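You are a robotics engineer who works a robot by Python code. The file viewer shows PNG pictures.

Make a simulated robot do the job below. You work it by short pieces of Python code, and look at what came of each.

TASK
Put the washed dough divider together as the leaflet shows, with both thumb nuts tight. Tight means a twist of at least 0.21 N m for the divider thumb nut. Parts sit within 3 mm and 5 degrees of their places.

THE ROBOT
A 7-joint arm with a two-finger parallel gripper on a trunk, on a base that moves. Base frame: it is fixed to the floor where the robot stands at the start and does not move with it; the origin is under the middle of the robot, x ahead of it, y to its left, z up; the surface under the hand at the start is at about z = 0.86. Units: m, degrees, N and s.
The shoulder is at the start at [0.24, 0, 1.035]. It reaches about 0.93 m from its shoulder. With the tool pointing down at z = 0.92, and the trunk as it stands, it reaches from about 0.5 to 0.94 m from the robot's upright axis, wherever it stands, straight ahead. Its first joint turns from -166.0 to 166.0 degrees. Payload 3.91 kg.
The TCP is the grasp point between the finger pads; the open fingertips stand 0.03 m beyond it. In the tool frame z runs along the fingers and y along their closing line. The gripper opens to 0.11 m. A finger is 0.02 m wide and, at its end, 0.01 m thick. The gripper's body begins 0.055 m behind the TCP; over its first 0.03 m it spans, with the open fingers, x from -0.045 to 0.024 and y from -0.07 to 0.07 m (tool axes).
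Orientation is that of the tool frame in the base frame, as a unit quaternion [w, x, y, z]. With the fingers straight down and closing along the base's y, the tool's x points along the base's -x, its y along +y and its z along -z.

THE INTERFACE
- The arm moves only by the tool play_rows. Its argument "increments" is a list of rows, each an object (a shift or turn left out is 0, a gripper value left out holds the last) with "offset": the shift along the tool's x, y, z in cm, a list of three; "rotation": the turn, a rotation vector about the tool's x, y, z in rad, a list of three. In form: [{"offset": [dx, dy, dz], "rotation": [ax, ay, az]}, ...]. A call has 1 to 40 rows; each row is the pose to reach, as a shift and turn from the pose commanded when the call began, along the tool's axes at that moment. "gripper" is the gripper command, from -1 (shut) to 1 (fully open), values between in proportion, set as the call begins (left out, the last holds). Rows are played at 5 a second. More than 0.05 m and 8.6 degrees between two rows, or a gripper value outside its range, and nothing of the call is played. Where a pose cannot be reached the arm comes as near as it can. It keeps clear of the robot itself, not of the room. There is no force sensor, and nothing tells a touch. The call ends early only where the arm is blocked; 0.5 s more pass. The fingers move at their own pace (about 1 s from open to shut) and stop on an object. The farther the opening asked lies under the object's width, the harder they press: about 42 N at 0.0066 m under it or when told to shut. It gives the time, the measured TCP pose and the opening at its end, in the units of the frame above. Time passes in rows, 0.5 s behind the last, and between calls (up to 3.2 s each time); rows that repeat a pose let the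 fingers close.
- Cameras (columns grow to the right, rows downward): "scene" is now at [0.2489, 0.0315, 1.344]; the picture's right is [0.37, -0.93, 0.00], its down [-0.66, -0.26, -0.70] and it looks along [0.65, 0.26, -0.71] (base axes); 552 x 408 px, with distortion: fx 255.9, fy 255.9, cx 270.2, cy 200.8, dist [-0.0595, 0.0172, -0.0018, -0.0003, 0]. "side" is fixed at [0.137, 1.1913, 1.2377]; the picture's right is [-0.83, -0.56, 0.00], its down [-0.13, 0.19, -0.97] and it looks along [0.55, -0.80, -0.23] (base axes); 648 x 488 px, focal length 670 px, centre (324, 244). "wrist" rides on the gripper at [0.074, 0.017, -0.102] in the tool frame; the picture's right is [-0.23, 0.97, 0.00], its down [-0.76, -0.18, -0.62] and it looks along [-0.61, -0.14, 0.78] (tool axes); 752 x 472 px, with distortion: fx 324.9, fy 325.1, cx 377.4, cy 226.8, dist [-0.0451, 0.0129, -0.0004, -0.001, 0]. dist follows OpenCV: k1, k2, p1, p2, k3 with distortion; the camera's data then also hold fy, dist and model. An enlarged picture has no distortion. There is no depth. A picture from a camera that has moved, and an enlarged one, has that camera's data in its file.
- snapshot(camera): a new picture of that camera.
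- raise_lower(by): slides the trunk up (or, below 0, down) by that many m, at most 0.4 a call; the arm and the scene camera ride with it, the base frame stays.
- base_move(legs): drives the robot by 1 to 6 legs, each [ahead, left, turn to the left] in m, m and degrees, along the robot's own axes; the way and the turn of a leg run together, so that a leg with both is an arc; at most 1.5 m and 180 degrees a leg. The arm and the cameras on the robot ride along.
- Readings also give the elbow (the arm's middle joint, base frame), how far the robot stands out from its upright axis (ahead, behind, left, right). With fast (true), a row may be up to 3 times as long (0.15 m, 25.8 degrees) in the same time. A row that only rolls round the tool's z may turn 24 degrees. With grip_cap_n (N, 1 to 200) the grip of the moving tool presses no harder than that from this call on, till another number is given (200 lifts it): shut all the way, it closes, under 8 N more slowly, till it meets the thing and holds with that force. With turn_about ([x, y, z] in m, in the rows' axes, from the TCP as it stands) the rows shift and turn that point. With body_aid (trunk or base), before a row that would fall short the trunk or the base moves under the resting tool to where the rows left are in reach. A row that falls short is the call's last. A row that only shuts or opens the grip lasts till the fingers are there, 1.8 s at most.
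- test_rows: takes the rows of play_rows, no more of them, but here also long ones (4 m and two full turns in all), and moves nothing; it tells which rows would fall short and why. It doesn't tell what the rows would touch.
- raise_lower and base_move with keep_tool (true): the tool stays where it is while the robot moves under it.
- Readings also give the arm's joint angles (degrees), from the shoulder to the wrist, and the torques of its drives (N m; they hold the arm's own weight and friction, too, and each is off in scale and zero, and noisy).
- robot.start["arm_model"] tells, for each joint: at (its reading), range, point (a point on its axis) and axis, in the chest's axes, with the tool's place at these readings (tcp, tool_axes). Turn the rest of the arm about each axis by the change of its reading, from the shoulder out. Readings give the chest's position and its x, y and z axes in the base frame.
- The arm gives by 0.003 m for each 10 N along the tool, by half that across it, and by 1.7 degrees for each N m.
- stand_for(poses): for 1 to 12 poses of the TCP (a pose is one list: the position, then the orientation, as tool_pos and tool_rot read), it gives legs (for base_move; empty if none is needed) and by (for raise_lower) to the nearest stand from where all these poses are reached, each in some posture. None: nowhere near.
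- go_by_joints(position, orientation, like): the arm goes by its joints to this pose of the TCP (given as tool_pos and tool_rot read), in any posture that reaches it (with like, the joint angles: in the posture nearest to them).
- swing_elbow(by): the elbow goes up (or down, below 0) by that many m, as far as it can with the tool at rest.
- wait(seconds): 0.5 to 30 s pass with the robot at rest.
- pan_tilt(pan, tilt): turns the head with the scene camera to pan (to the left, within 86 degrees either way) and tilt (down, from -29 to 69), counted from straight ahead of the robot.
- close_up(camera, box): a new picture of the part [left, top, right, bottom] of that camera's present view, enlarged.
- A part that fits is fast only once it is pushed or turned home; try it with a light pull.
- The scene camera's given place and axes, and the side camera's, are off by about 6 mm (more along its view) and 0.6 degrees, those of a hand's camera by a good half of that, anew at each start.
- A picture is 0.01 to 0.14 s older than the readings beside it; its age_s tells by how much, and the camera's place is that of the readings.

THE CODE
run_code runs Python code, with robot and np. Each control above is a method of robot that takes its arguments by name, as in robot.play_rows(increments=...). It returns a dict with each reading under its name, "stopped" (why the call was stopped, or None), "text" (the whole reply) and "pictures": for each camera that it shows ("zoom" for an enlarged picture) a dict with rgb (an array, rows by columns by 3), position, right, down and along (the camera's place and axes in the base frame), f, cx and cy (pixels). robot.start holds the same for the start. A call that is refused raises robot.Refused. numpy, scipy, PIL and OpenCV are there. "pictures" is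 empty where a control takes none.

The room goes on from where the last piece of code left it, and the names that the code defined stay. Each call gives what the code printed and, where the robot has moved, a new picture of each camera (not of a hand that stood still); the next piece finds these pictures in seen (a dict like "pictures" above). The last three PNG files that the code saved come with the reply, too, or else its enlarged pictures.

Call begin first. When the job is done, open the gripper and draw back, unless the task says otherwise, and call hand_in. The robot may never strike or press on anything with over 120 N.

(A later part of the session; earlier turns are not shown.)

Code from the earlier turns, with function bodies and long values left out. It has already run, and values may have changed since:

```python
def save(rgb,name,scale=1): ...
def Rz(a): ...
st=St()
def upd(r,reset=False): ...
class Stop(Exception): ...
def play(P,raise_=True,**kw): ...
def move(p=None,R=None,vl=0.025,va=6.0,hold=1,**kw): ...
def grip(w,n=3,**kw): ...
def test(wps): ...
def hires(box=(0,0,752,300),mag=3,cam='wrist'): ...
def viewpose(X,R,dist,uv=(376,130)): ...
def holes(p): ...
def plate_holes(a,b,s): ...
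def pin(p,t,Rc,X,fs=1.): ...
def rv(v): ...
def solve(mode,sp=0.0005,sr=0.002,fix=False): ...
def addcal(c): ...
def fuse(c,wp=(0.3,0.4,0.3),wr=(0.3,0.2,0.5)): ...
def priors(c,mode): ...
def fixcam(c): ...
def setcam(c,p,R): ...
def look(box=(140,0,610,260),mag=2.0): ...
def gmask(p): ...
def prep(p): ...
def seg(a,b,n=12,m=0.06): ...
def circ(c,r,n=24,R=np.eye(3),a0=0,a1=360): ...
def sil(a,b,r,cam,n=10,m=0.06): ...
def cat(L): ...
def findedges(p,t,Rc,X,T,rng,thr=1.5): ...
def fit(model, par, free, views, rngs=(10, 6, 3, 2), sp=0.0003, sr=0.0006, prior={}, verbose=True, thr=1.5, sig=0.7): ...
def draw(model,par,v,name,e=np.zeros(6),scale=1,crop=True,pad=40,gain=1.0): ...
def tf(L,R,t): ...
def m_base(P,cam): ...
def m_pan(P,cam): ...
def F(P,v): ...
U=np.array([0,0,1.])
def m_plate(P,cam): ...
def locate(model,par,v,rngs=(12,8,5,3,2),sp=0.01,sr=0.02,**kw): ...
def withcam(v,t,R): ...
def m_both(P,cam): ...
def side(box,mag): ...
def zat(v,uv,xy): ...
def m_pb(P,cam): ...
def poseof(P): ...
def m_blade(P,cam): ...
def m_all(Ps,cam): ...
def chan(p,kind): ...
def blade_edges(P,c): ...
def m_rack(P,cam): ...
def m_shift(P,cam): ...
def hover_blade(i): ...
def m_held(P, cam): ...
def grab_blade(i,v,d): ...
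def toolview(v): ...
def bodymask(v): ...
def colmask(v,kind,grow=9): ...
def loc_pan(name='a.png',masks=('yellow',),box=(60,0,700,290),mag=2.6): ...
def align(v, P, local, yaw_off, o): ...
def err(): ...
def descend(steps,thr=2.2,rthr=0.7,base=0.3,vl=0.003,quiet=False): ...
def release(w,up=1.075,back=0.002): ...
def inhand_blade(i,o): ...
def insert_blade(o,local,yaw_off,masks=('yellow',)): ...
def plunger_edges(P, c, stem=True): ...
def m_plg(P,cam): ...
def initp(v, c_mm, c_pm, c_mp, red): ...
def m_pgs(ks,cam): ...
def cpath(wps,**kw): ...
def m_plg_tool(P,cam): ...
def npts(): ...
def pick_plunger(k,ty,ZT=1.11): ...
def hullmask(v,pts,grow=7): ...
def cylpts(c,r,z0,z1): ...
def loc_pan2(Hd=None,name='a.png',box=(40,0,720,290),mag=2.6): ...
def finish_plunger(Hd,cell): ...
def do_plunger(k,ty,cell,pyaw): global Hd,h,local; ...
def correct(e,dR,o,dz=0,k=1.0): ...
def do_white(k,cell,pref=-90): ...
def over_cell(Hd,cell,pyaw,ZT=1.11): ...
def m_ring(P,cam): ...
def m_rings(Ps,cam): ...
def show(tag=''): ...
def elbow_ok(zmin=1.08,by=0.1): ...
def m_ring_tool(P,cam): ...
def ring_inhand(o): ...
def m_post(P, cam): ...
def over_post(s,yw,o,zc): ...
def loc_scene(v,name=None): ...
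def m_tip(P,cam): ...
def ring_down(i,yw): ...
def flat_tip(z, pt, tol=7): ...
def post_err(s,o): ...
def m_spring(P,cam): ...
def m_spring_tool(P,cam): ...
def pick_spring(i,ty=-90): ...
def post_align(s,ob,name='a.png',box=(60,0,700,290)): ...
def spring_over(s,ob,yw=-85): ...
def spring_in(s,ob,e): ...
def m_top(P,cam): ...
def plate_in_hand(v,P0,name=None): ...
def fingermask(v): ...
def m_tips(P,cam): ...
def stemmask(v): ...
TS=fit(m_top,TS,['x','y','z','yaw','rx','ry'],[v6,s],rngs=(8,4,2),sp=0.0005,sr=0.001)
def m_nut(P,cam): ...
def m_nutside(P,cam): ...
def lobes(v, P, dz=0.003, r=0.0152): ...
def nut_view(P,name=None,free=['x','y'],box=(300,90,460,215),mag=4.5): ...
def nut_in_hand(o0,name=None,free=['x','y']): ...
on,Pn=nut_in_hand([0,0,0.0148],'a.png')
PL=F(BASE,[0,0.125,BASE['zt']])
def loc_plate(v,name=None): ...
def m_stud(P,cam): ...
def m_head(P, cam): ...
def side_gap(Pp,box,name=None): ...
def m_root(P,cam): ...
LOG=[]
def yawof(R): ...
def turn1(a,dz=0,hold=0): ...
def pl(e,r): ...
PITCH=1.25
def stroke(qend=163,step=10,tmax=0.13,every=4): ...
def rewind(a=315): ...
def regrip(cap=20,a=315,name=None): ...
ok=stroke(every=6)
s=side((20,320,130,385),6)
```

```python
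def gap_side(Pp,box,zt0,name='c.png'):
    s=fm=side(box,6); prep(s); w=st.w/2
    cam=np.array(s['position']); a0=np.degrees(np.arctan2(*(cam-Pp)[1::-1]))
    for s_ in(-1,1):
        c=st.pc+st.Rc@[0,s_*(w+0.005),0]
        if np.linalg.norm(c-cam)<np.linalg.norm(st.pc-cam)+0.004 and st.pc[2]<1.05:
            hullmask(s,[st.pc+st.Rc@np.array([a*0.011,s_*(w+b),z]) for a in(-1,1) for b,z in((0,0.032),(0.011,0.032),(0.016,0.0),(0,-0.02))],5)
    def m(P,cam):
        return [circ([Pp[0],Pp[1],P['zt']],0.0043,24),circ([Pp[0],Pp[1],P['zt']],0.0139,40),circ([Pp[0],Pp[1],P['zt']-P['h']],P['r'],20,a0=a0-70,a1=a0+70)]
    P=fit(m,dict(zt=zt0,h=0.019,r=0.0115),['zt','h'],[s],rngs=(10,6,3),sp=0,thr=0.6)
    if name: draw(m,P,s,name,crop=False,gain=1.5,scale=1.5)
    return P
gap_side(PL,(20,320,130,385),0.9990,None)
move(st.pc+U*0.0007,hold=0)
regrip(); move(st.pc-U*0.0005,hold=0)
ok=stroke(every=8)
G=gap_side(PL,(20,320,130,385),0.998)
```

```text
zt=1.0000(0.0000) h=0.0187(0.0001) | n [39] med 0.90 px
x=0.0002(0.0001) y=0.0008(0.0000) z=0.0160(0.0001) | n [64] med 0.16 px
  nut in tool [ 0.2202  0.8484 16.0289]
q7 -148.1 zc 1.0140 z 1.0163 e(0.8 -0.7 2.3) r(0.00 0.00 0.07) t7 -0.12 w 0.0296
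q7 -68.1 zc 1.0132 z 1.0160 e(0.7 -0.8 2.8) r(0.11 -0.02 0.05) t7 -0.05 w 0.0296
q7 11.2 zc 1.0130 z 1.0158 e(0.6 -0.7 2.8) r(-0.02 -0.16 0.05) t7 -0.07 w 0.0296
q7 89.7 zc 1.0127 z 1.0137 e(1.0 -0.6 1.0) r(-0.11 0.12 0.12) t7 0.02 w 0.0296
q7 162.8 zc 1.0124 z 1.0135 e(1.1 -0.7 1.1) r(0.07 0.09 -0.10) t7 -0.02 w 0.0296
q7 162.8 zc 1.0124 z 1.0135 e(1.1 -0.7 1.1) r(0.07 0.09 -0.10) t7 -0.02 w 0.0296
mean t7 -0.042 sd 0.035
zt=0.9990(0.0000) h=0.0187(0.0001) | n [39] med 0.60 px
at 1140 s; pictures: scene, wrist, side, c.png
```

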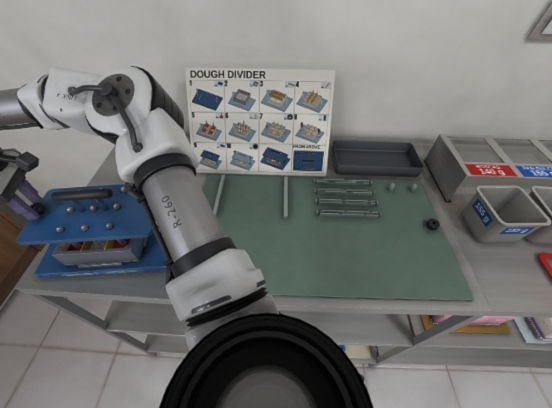

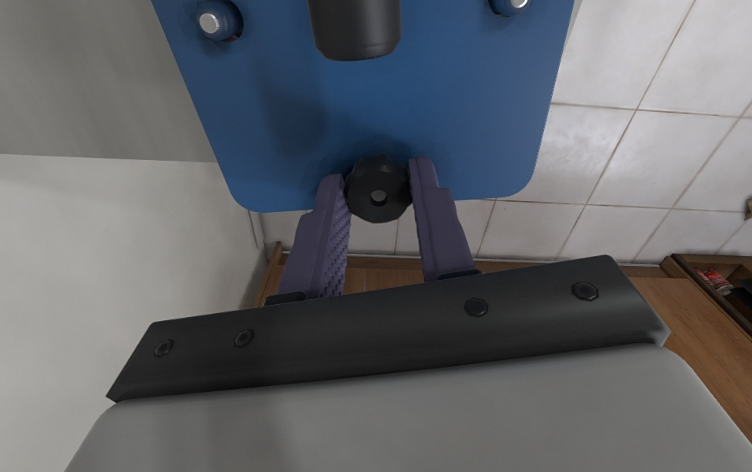

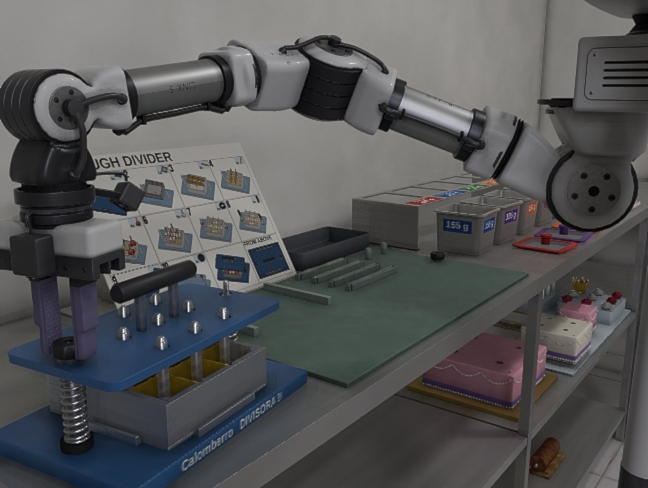

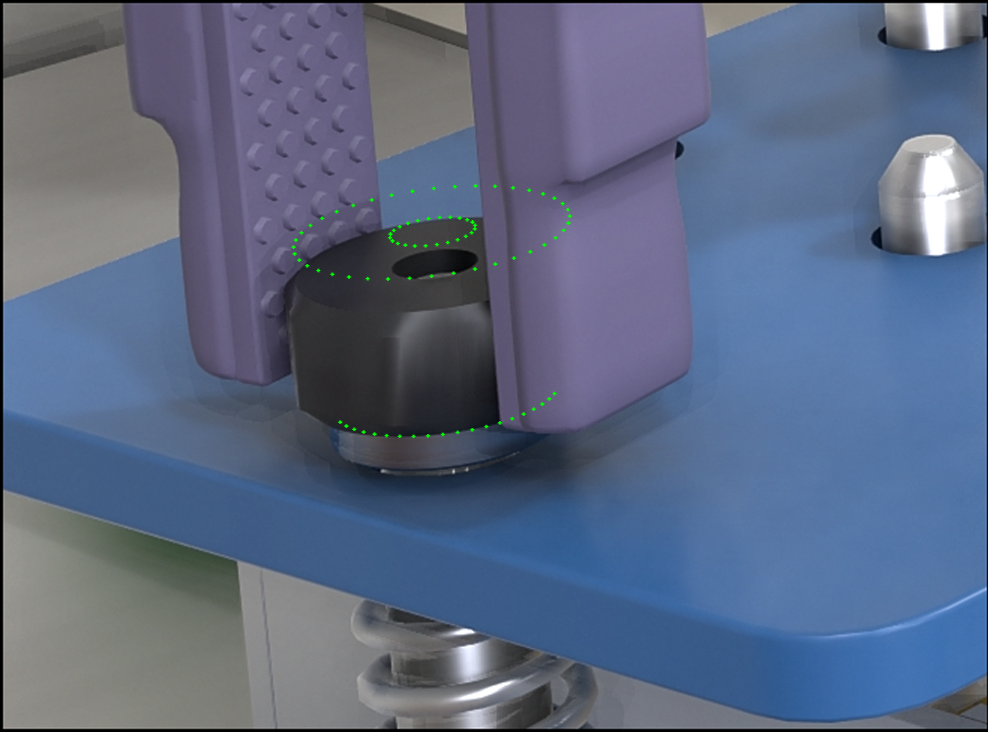

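```python
G=gap_side(PL,(20,320,130,385),0.9956)
s=side((0,330,130,410),5); prep(s); hullmask(s,cylpts(PL,0.035,0.976,1.05))
Q=fit(m_top,dict(TS,handle=0),['z'],[s],rngs=(8,4,2),sp=0); print('plate top at the post',(poseof(Q)[0]@[0,0.125,0]+poseof(Q)[1])[2])
draw(m_top,Q,s,'b.png',crop=False,gain=1.5)
o,P=nut_in_hand([0,0.0003,0.016],'a.png',['x','y','z'])
```

```text
zt=0.9953(0.0000) h=0.0187(0.0001) | n [54] med 0.32 px
z=0.9752(0.0001) | n [9] med 0.42 px
plate top at the post 0.9746628905629064
x=0.0000(0.0001) y=0.0003(0.0000) z=0.0163(0.0001) | n [52] med 0.23 px
at 1140 s; pictures: c.png, b.png, a.png
```

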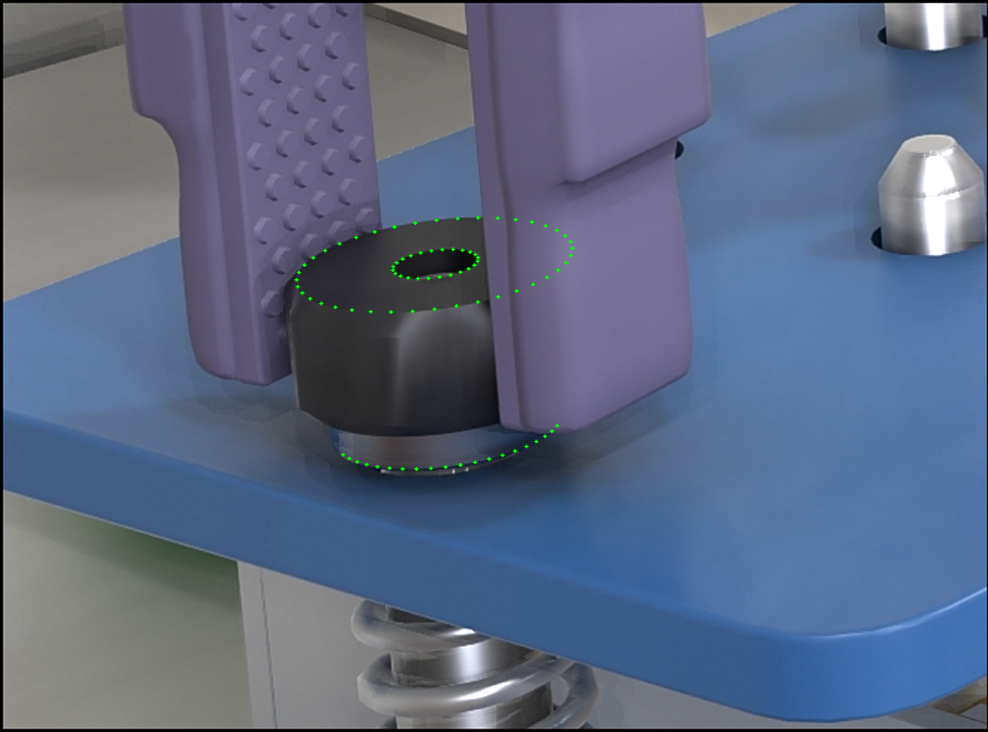

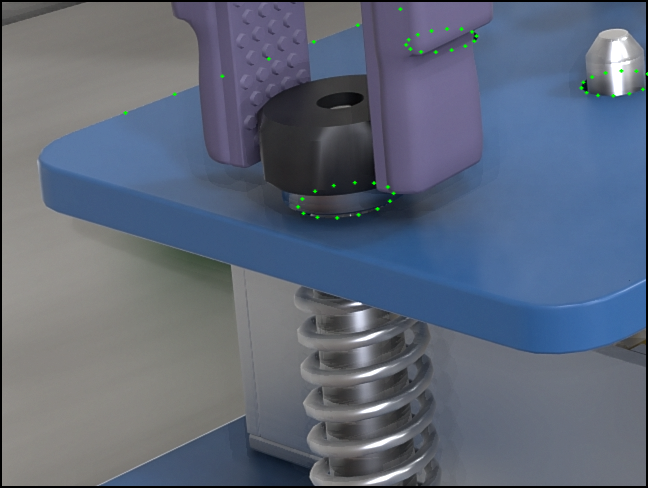

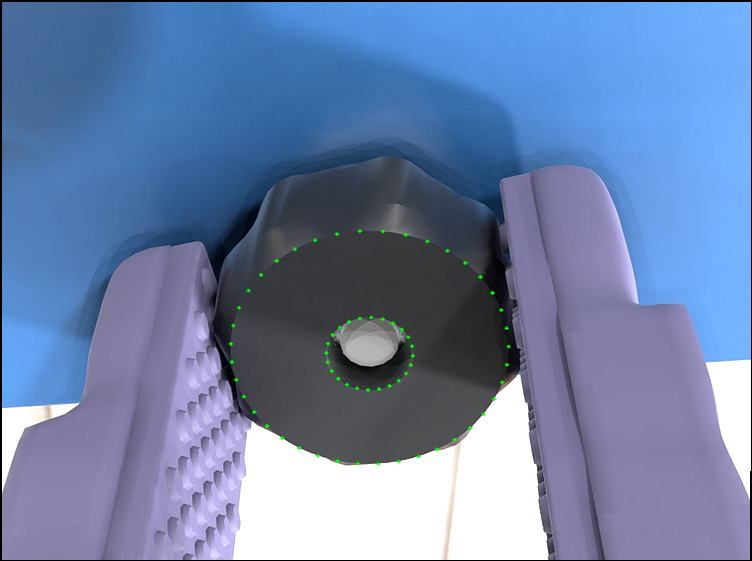

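```python
move(st.pc-U*0.0003,hold=0)
regrip(cap=15); move(st.pc-U*0.0003,hold=0)
ok=stroke(step=5,every=8)
G=gap_side(PL,(20,320,130,385),0.9945)
```

```text
x=0.0008(0.0001) y=-0.0002(0.0000) z=0.0167(0.0001) | n [62] med 0.16 px
  nut in tool [ 0.7892 -0.2254 16.6845]
q7 -148.0 zc 1.0121 z 1.0147 e(0.9 1.1 2.6) r(0.10 0.06 0.07) t7 -0.02 w 0.0305
q7 -108.3 zc 1.0117 z 1.0139 e(0.6 -0.5 2.2) r(0.13 -0.09 0.14) t7 0.00 w 0.0305
q7 -68.3 zc 1.0115 z 1.0141 e(0.1 -0.5 2.6) r(-0.02 -0.11 0.18) t7 -0.03 w 0.0305
q7 -28.4 zc 1.0114 z 1.0139 e(-0.2 -0.7 2.5) r(-0.27 -0.24 -0.09) t7 -0.08 w 0.0305
q7 11.2 zc 1.0113 z 1.0148 e(0.4 -1.4 3.5) r(-0.18 -0.15 -0.11) t7 -0.03 w 0.0305
q7 50.4 zc 1.0111 z 1.0147 e(0.3 -1.2 3.6) r(-0.25 0.03 0.29) t7 -0.02 w 0.0305
q7 90.0 zc 1.0110 z 1.0145 e(0.1 -1.0 3.5) r(0.12 0.11 0.12) t7 0.00 w 0.0305
q7 128.9 zc 1.0108 z 1.0139 e(-1.1 1.3 3.1) r(0.19 0.17 0.17) t7 0.00 w 0.0303
q7 162.6 zc 1.0107 z 1.0138 e(-1.0 1.3 3.1) r(0.14 0.18 0.27) t7 -0.02 w 0.0303
mean t7 -0.023 sd 0.033
zt=0.9942(0.0000) h=0.0187(0.0000) | n [53] med 0.31 px
at 1185 s; pictures: scene, wrist, side, c.png
```

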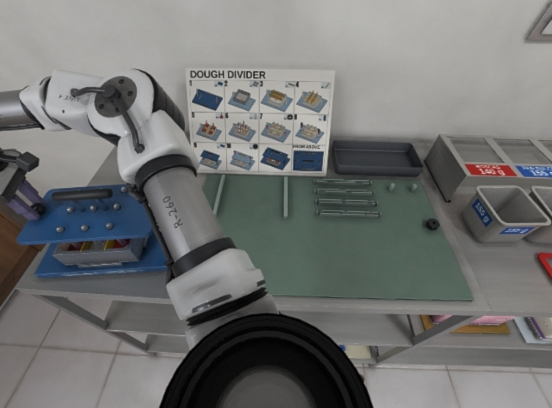

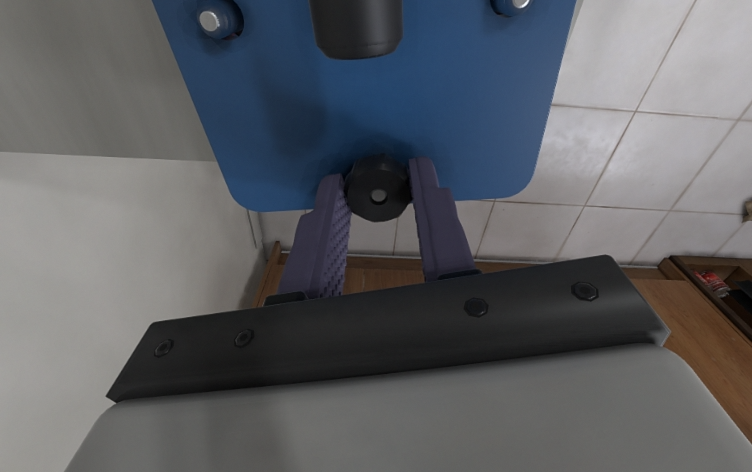

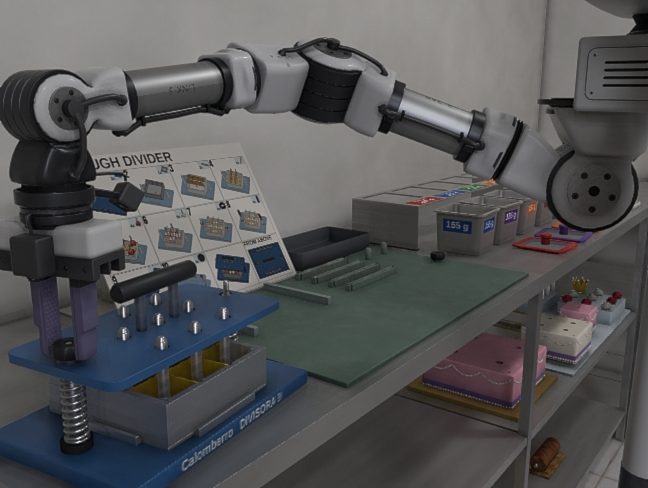

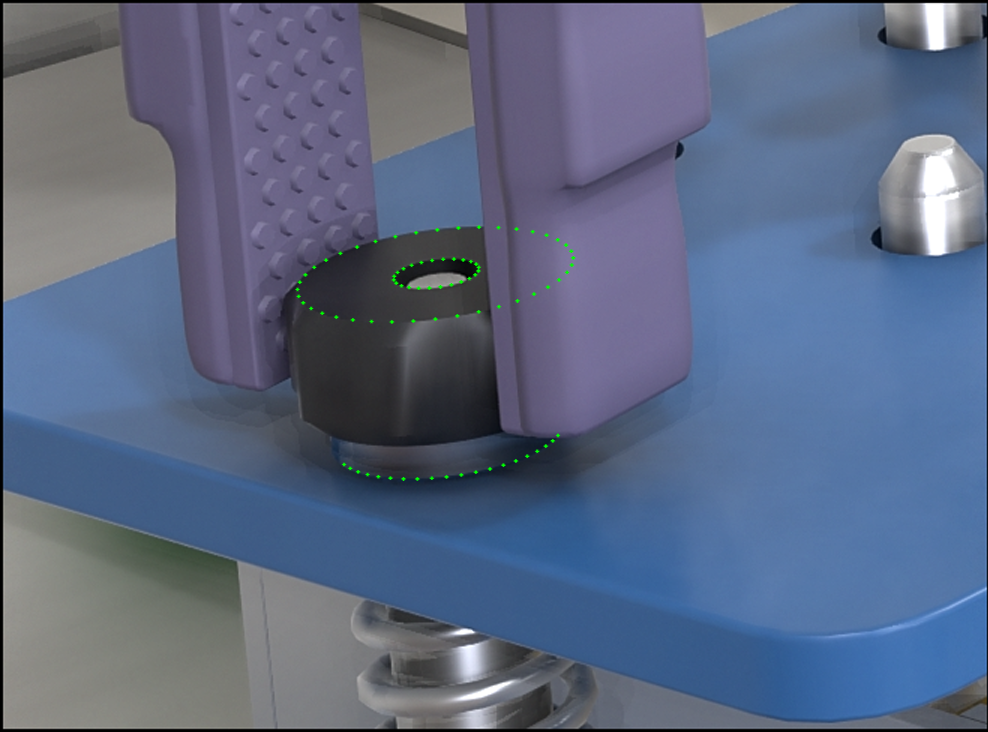

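```python
move(st.pc+U*0.0005,hold=0)
regrip(cap=15)
ok=stroke(step=4,every=8)
for l in LOG[-6:]: print(np.round(l,3))
G=gap_side(PL,(20,320,130,385),0.9935)
```

```text
x=0.0000(0.0001) y=0.0009(0.0000) z=0.0182(0.0001) | n [64] med 0.11 px
  nut in tool [ 0.0034  0.8861 18.1796]
q7 -148.2 zc 1.0112 z 1.0151 e(1.2 0.3 3.9) r(0.20 0.11 0.12) t7 -0.11 w 0.0305
q7 -116.2 zc 1.0111 z 1.0160 e(1.2 0.7 4.9) r(0.09 0.14 0.01) t7 -0.04 w 0.0305
q7 -84.3 zc 1.0110 z 1.0159 e(1.2 0.7 4.9) r(0.11 -0.01 0.03) t7 -0.05 w 0.0305
q7 -52.8 zc 1.0109 z 1.0158 e(1.2 0.8 4.9) r(0.22 -0.07 0.32) t7 -0.01 w 0.0305
q7 -20.7 zc 1.0108 z 1.0157 e(1.2 0.8 4.9) r(0.09 -0.07 0.08) t7 0.01 w 0.0305
q7 10.6 zc 1.0107 z 1.0156 e(1.2 0.9 4.9) r(-0.25 -0.06 0.43) t7 0.05 w 0.0305
q7 18.6 zc 1.0106 z 1.0157 e(1.3 0.9 5.1) r(0.12 0.23 0.34) t7 0.13 w 0.0305
RESISTS
[-0.9    1.011  1.016  1.156  0.919  4.893 -0.081 -0.082  0.11   0.06   0.03 ]
[ 2.9    1.011  1.016  1.156  0.919  4.907 -0.083 -0.079  0.221  0.01   0.03 ]
[ 6.7    1.011  1.016  1.156  0.919  4.92  -0.086 -0.076  0.329  0.05   0.03 ]
[10.6    1.011  1.016  1.156  0.919  4.934 -0.25  -0.057  0.427  0.05   0.03 ]
[14.7    1.011  1.016  1.156  1.019  4.948 -0.23   0.113  0.186  0.03   0.03 ]
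[18.6    1.011  1.016  1.256  0.919  5.062  0.121  0.226  0.335  0.13   0.03 ]
zt=0.9937(0.0001) h=0.0189(0.0001) | n [18] med 0.48 px
at 1219 s; pictures: scene, wrist, side, c.png
```

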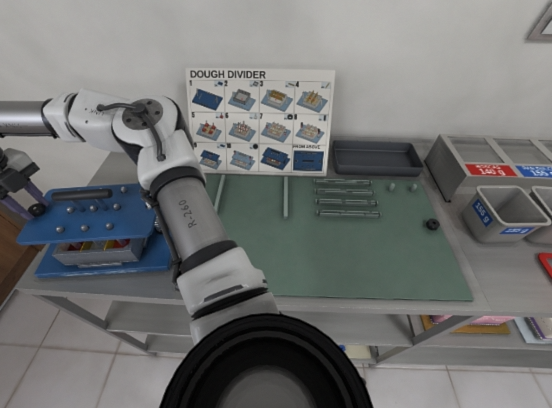

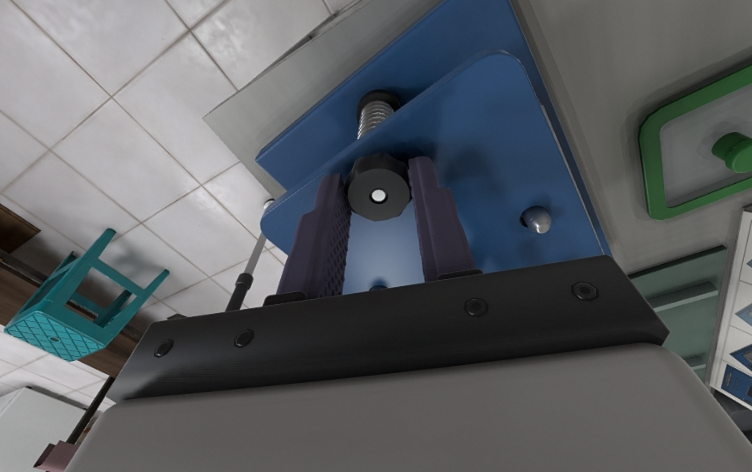

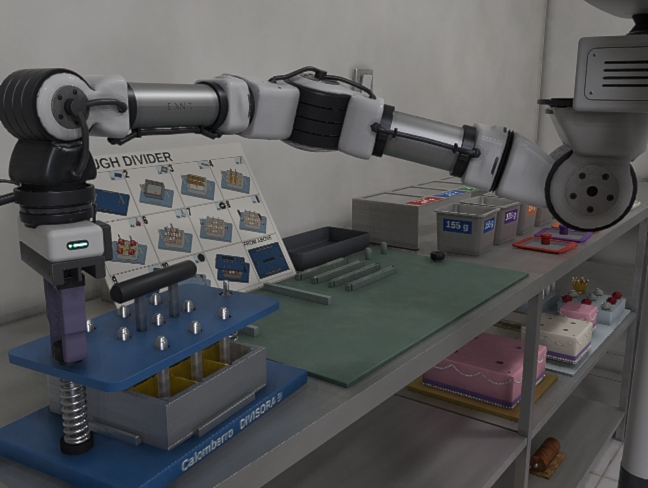

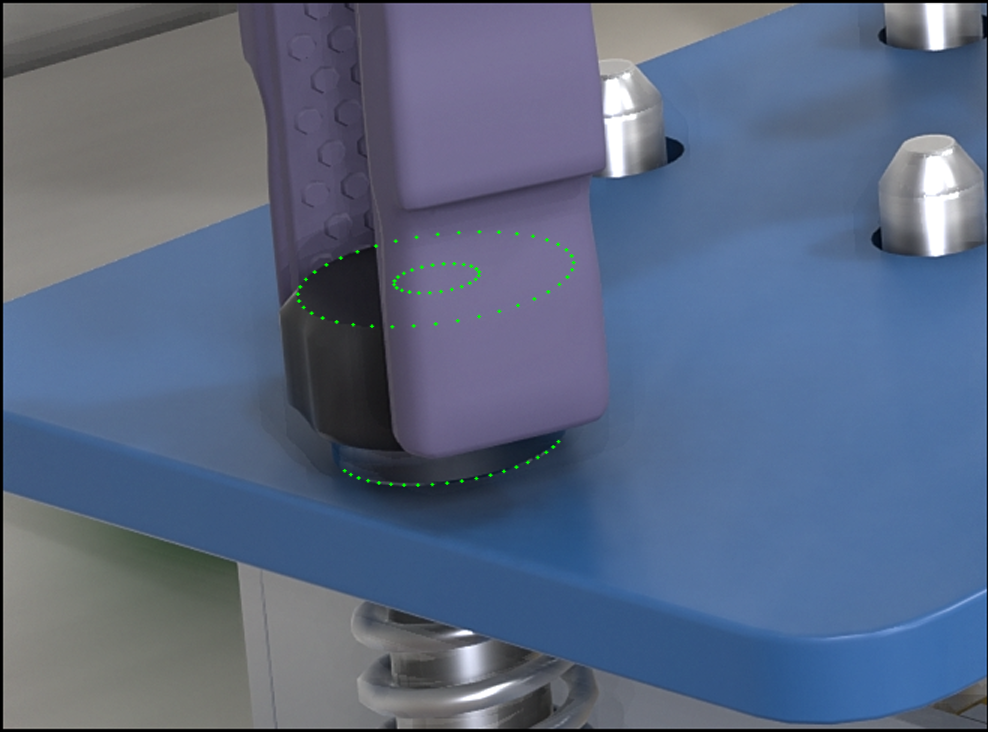

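```python
def tqavg(n=4):
    T=[st.tq[6]]
    for i in range(n-1): upd(robot.wait(seconds=0.5)); T.append(st.tq[6])
    return np.mean(T),T
grip(0.0,n=3,grip_cap_n=30); print(tqavg(5))
def tighten(target=0.30,step=2,nmax=25):
    for i in range(nmax):
        e,r=turn1(step); t,T=tqavg(3); print('q7 %.1f twist err %.2f t7 %.3f'%(st.q[6],r[2],t),np.round(T,2),'w',st.w)
        if t>target or st.q[6]>166: break
    return t
vA=look((300,120,460,245),4.5)
t=tighten(0.24,nmax=12)
vB=look((300,120,460,245),4.5); save(np.clip(np.hstack([vA['rgb'],vB['rgb']])*1.6,0,255).astype(np.uint8),'a.png')
```

```text
(np.float64(-0.086), [np.float64(-0.11), np.float64(-0.05), np.float64(-0.1), np.float64(-0.09), np.float64(-0.08)])
q7 20.5 twist err 0.36 t7 0.020 [ 0.04  0.05 -0.03] w 0.0299
q7 22.3 twist err 0.62 t7 0.047 [0.06 0.02 0.06] w 0.0299
q7 24.6 twist err 0.65 t7 0.083 [0.11 0.1  0.04] w 0.0299
q7 26.4 twist err 0.48 t7 0.043 [0.06 0.06 0.01] w 0.0299
q7 28.3 twist err 0.48 t7 0.053 [0.06 0.1  0.  ] w 0.0299
q7 30.5 twist err 0.38 t7 0.030 [ 0.08  0.05 -0.04] w 0.0299
q7 32.3 twist err 0.69 t7 0.047 [0.07 0.06 0.01] w 0.0299
q7 34.4 twist err 0.58 t7 0.060 [ 0.13  0.06 -0.01] w 0.0299
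q7 36.6 twist err 0.53 t7 0.087 [0.04 0.14 0.08] w 0.0299
q7 38.6 twist err 0.38 t7 0.040 [0.09 0.   0.03] w 0.0299
q7 40.4 twist err 0.33 t7 0.037 [0.07 0.02 0.02] w 0.0299
q7 42.3 twist err 0.48 t7 0.043 [0.05 0.03 0.05] w 0.0299
at 1239 s; pictures: scene, wrist, side, a.png
```

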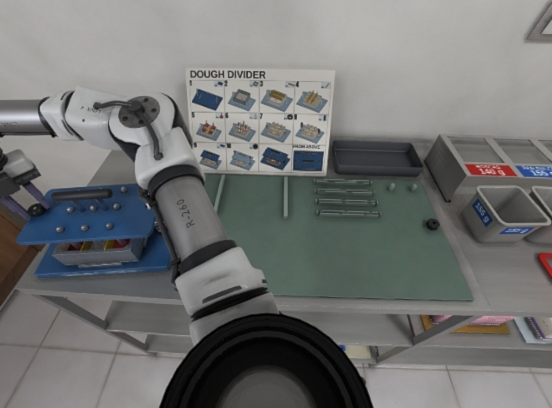

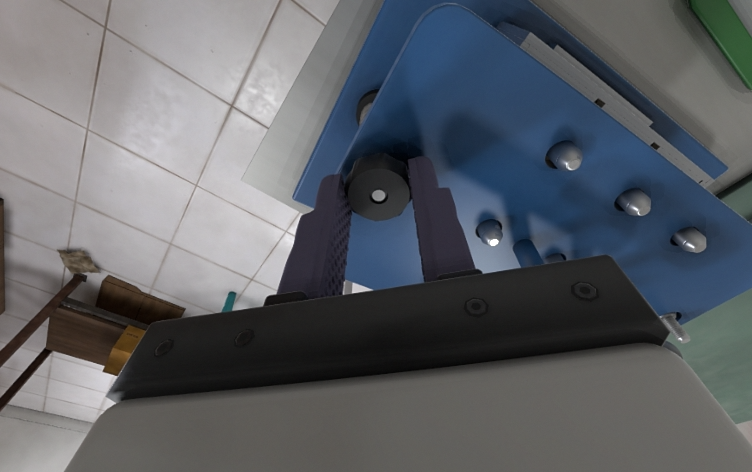

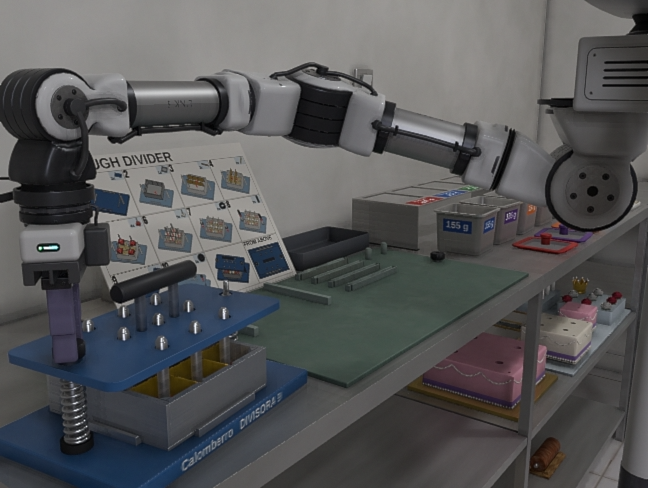

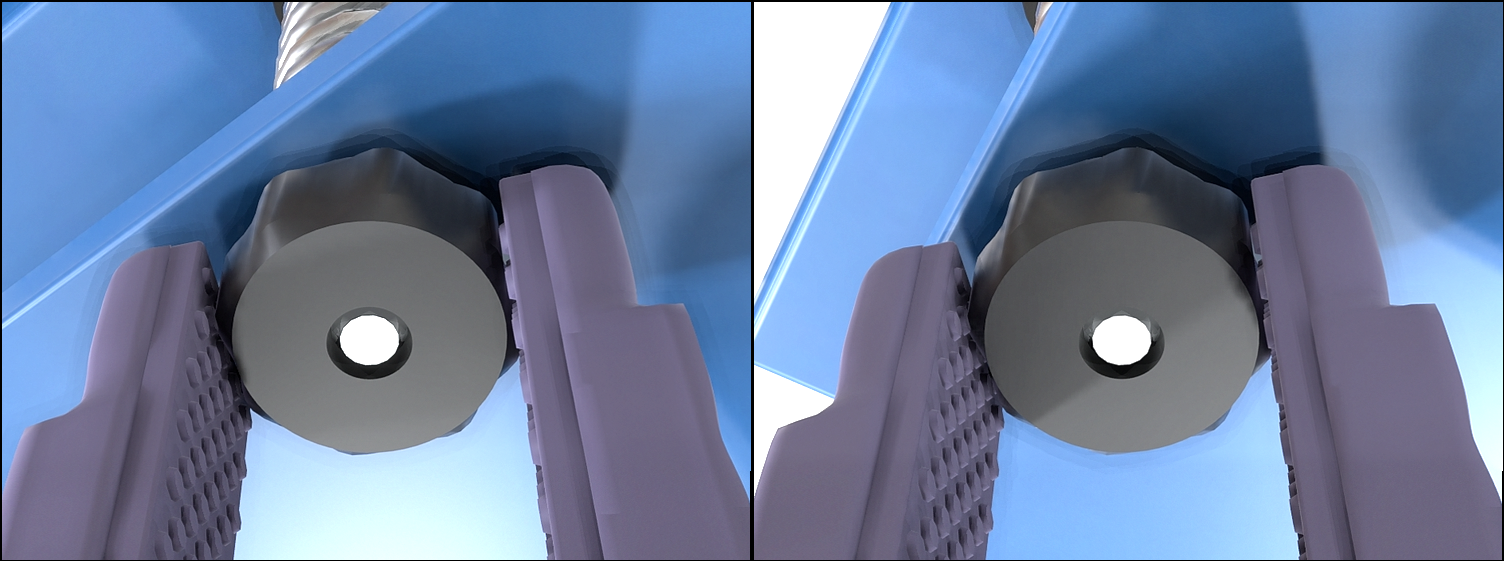

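```python
def creep(tmax=0.2,step=3,qend=163,every=5):
    k=0;T=[]
    while st.q[6]<qend-1:
        a=min(step,qend-st.q[6]); e,r=turn1(a,dz=a/360*PITCH); k+=1; T.append(st.tq[6])
        bad=st.tq[6]>tmax or np.abs(r[:2]).max()>0.7 or r[2]>1.2
        if bad or k%every==0: print('mean %.3f '%np.mean(T[-every:]),end=''); pl(e,r)
        if bad: print('RESISTS',np.round(T[-8:],2)); return False
    pl(e,r); return True
s0=side((0,300,300,420),3)
ok=creep()
G=gap_side(PL,(20,320,130,385),0.9933)
s1=side((0,300,300,420),3); save(np.clip(np.vstack([s0['rgb'],s1['rgb']])*1.4,0,255).astype(np.uint8),'b.png')
```

```text
mean 0.167 q7 53.8 zc 1.0106 z 1.0158 e(1.5 1.0 5.2) r(-0.07 0.22 0.32) t7 0.23 w 0.0299
RESISTS [0.15 0.18 0.11 0.23]
zt=0.9936(0.0000) h=0.0188(0.0001) | n [22] med 0.22 px
at 1241 s; pictures: scene, wrist, side, c.png, b.png
```

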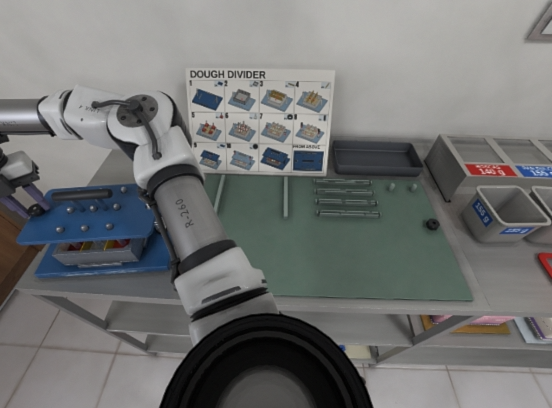

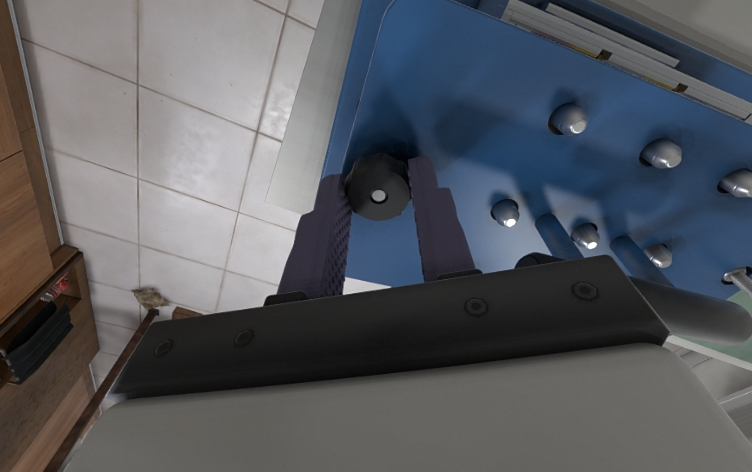

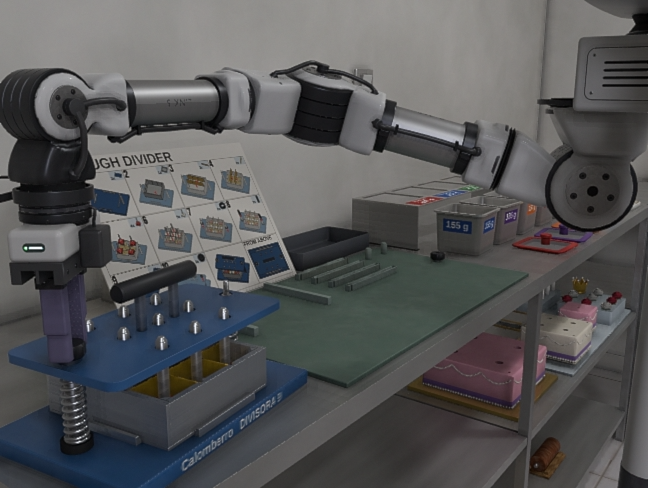

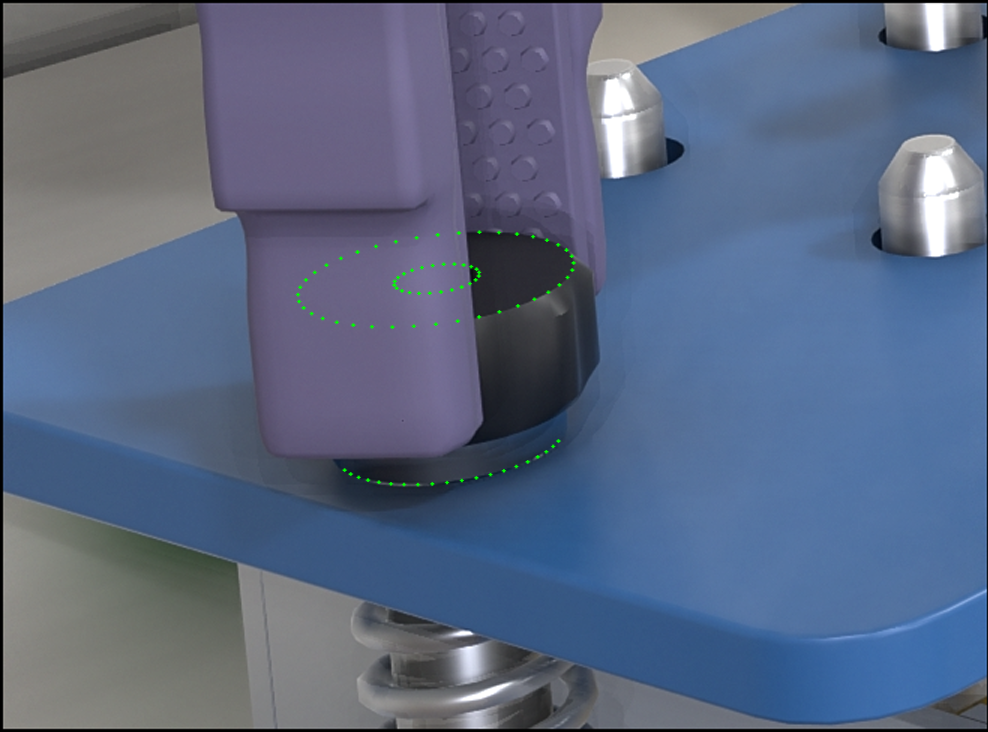

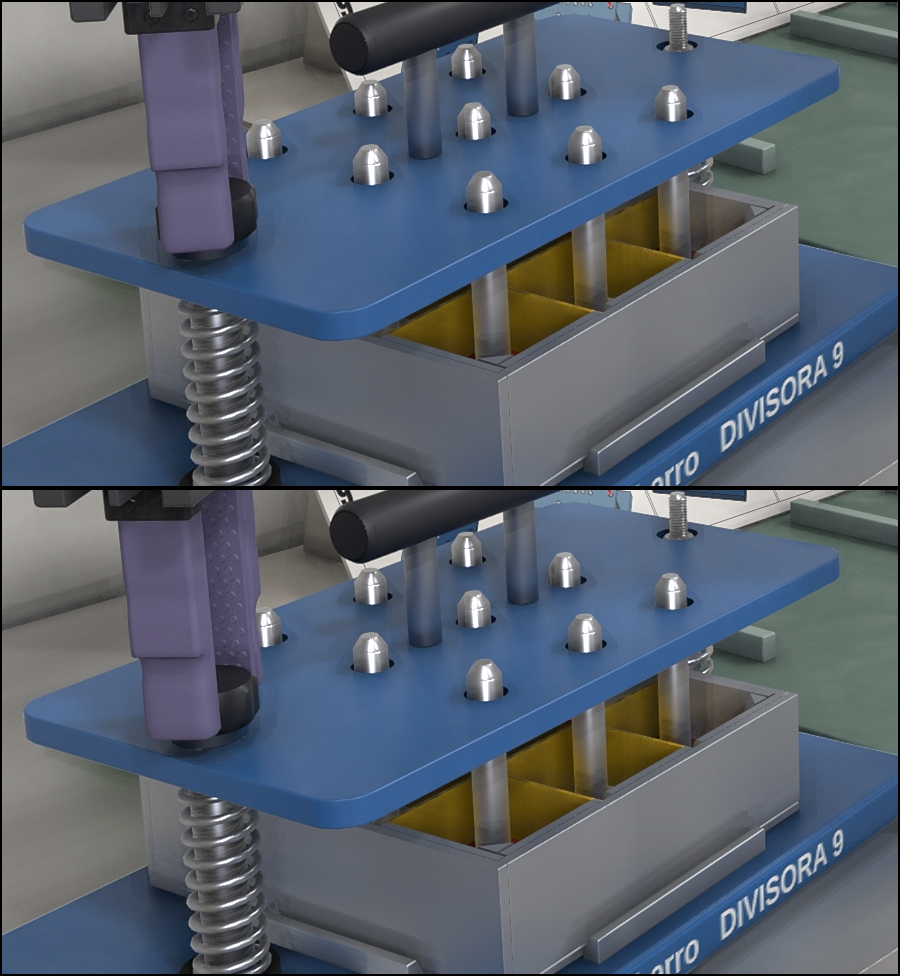

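```python
T=[]
for i in range(25):
    e,r=turn1(3); T.append(st.tq[6]); pl(e,r)
    if np.mean(T[-2:])>0.31 or T[-1]>0.38 or st.q[6]>163: break
print(tqavg(4))
vB=look((300,120,460,245),4.5); save(np.clip(np.hstack([vA['rgb'],vB['rgb']])*1.6,0,255).astype(np.uint8),'a.png')
```

```text
q7 57.2 zc 1.0106 z 1.0146 e(0.5 -0.1 4.0) r(0.00 0.00 0.10) t7 0.17 w 0.0296
q7 60.2 zc 1.0106 z 1.0147 e(-0.0 -0.4 4.1) r(0.03 -0.11 0.26) t7 -0.05 w 0.0296
q7 63.2 zc 1.0106 z 1.0148 e(0.2 -0.3 4.2) r(-0.14 0.09 -0.05) t7 0.05 w 0.0294
q7 66.1 zc 1.0106 z 1.0150 e(0.5 -0.1 4.4) r(-0.27 0.18 0.03) t7 0.01 w 0.0291
q7 69.3 zc 1.0106 z 1.0151 e(1.5 0.5 4.5) r(-0.17 0.32 -0.36) t7 -0.04 w 0.0281
q7 71.4 zc 1.0106 z 1.0151 e(1.2 0.4 4.5) r(-0.15 0.21 0.55) t7 0.16 w 0.0280
q7 74.6 zc 1.0106 z 1.0151 e(1.2 0.3 4.5) r(-0.14 0.21 0.31) t7 0.09 w 0.0278
q7 77.6 zc 1.0106 z 1.0151 e(1.1 0.3 4.5) r(-0.01 0.11 0.32) t7 0.21 w 0.0278
q7 80.6 zc 1.0106 z 1.0151 e(1.1 0.3 4.5) r(0.11 0.01 0.45) t7 0.20 w 0.0278
q7 83.6 zc 1.0106 z 1.0151 e(1.0 0.2 4.5) r(-0.11 -0.12 0.46) t7 0.22 w 0.0278
q7 86.2 zc 1.0106 z 1.0151 e(1.0 0.2 4.5) r(0.00 -0.11 0.82) t7 0.16 w 0.0278
q7 89.3 zc 1.0106 z 1.0151 e(1.0 0.1 4.5) r(0.11 -0.12 0.50) t7 0.23 w 0.0278
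q7 92.2 zc 1.0106 z 1.0151 e(1.0 0.1 4.5) r(0.11 -0.12 0.63) t7 0.20 w 0.0278
q7 95.5 zc 1.0106 z 1.0150 e(1.0 0.1 4.4) r(0.11 -0.12 0.30) t7 0.11 w 0.0278
q7 98.0 zc 1.0106 z 1.0150 e(1.0 0.1 4.4) r(-0.02 -0.23 0.66) t7 0.18 w 0.0278
q7 101.2 zc 1.0106 z 1.0148 e(0.1 -1.0 4.2) r(0.09 -0.24 0.44) t7 0.20 w 0.0278
q7 104.0 zc 1.0106 z 1.0148 e(0.1 -1.0 4.2) r(0.10 -0.13 0.67) t7 0.25 w 0.0278
q7 106.7 zc 1.0106 z 1.0148 e(0.2 -1.0 4.2) r(-0.13 -0.09 0.77) t7 0.22 w 0.0278
q7 109.7 zc 1.0106 z 1.0148 e(0.3 -1.0 4.2) r(-0.02 -0.11 0.62) t7 0.22 w 0.0278
q7 112.5 zc 1.0106 z 1.0148 e(0.3 -1.0 4.2) r(-0.05 -0.22 0.81) t7 0.29 w 0.0277
q7 115.4 zc 1.0106 z 1.0148 e(0.2 -1.0 4.2) r(-0.03 -0.11 0.76) t7 0.26 w 0.0277
q7 118.4 zc 1.0106 z 1.0147 e(0.2 -1.0 4.1) r(-0.03 -0.11 0.81) t7 0.28 w 0.0277
q7 121.3 zc 1.0106 z 1.0147 e(0.2 -1.0 4.1) r(-0.07 -0.22 0.84) t7 0.33 w 0.0277
q7 124.3 zc 1.0106 z 1.0147 e(0.2 -1.0 4.1) r(-0.15 -0.07 0.83) t7 0.31 w 0.0277
(np.float64(0.15000000000000002), [np.float64(0.31), np.float64(0.14), np.float64(0.12), np.float64(0.03)])
at 1257 s; pictures: scene, wrist, side, a.png
```

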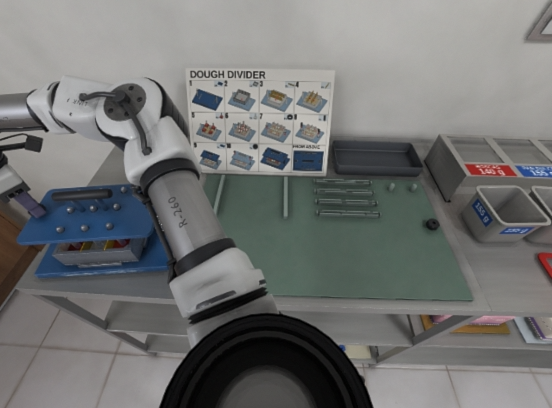

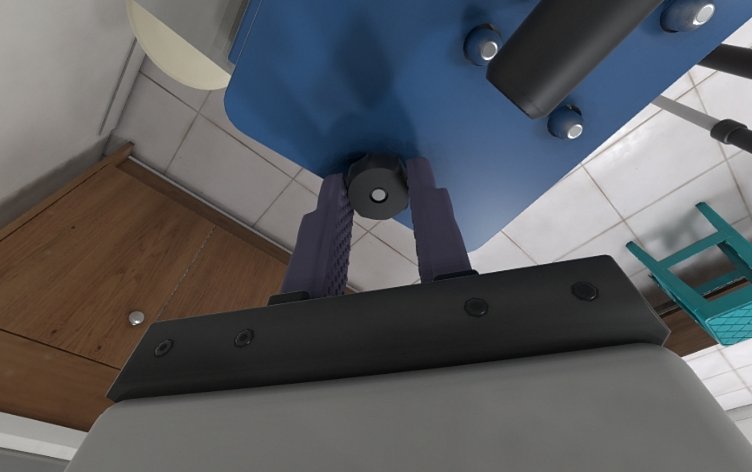

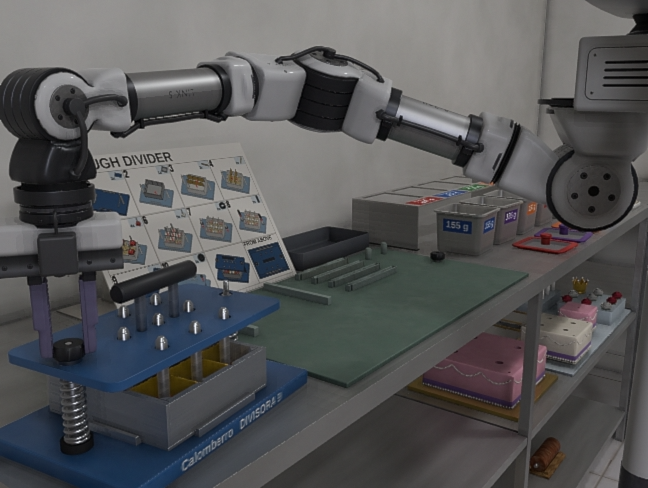

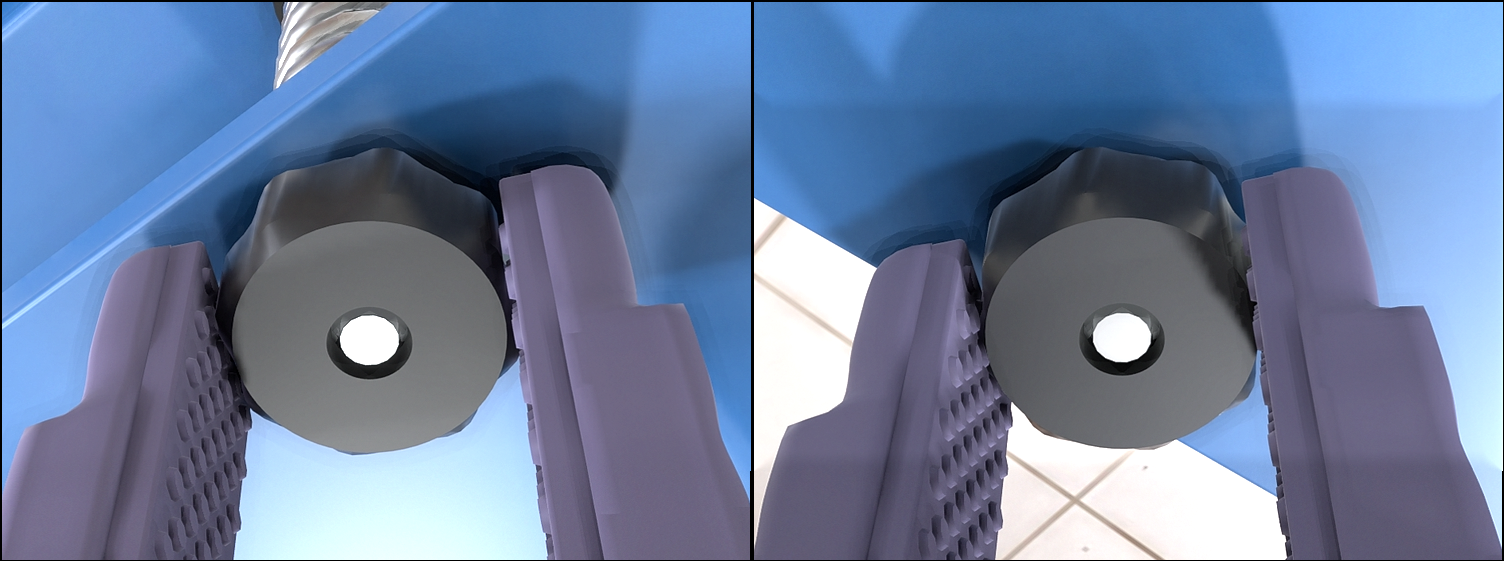

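```python
T=[];W=[]
for i in range(14):
    e,r=turn1(3); T.append(st.tq[6]); W.append(r[2]); pl(e,r)
    if np.mean(T[-2:])>0.40 or T[-1]>0.47 or st.q[6]>161: break
vC=look((300,120,460,245),4.5); save(np.clip(np.hstack([vB['rgb'],vC['rgb']])*1.6,0,255).astype(np.uint8),'a.png')
G=gap_side(PL,(20,320,130,385),0.9933)
```

```text
q7 127.3 zc 1.0106 z 1.0147 e(0.2 -1.1 4.1) r(-0.19 -0.18 0.93) t7 0.34 w 0.0277
q7 130.4 zc 1.0106 z 1.0147 e(0.1 -1.1 4.1) r(-0.19 -0.17 0.48) t7 0.38 w 0.0277
q7 133.0 zc 1.0106 z 1.0147 e(0.1 -1.1 4.1) r(-0.15 -0.06 0.91) t7 0.33 w 0.0277
q7 135.9 zc 1.0106 z 1.0147 e(0.1 -1.1 4.1) r(-0.10 -0.21 1.04) t7 0.34 w 0.0277
q7 138.9 zc 1.0106 z 1.0147 e(0.1 -1.1 4.1) r(-0.20 -0.16 0.86) t7 0.34 w 0.0277
q7 141.8 zc 1.0106 z 1.0147 e(0.1 -1.1 4.1) r(-0.15 -0.05 0.89) t7 0.32 w 0.0277
q7 144.8 zc 1.0106 z 1.0147 e(0.1 -1.1 4.1) r(-0.16 -0.04 0.81) t7 0.40 w 0.0277
q7 147.7 zc 1.0106 z 1.0147 e(0.1 -1.0 4.1) r(-0.22 -0.14 0.79) t7 0.45 w 0.0277
zt=0.9934(0.0000) h=0.0187(0.0000) | n [67] med 0.31 px
at 1261 s; pictures: scene, wrist, side, a.png, c.png
```

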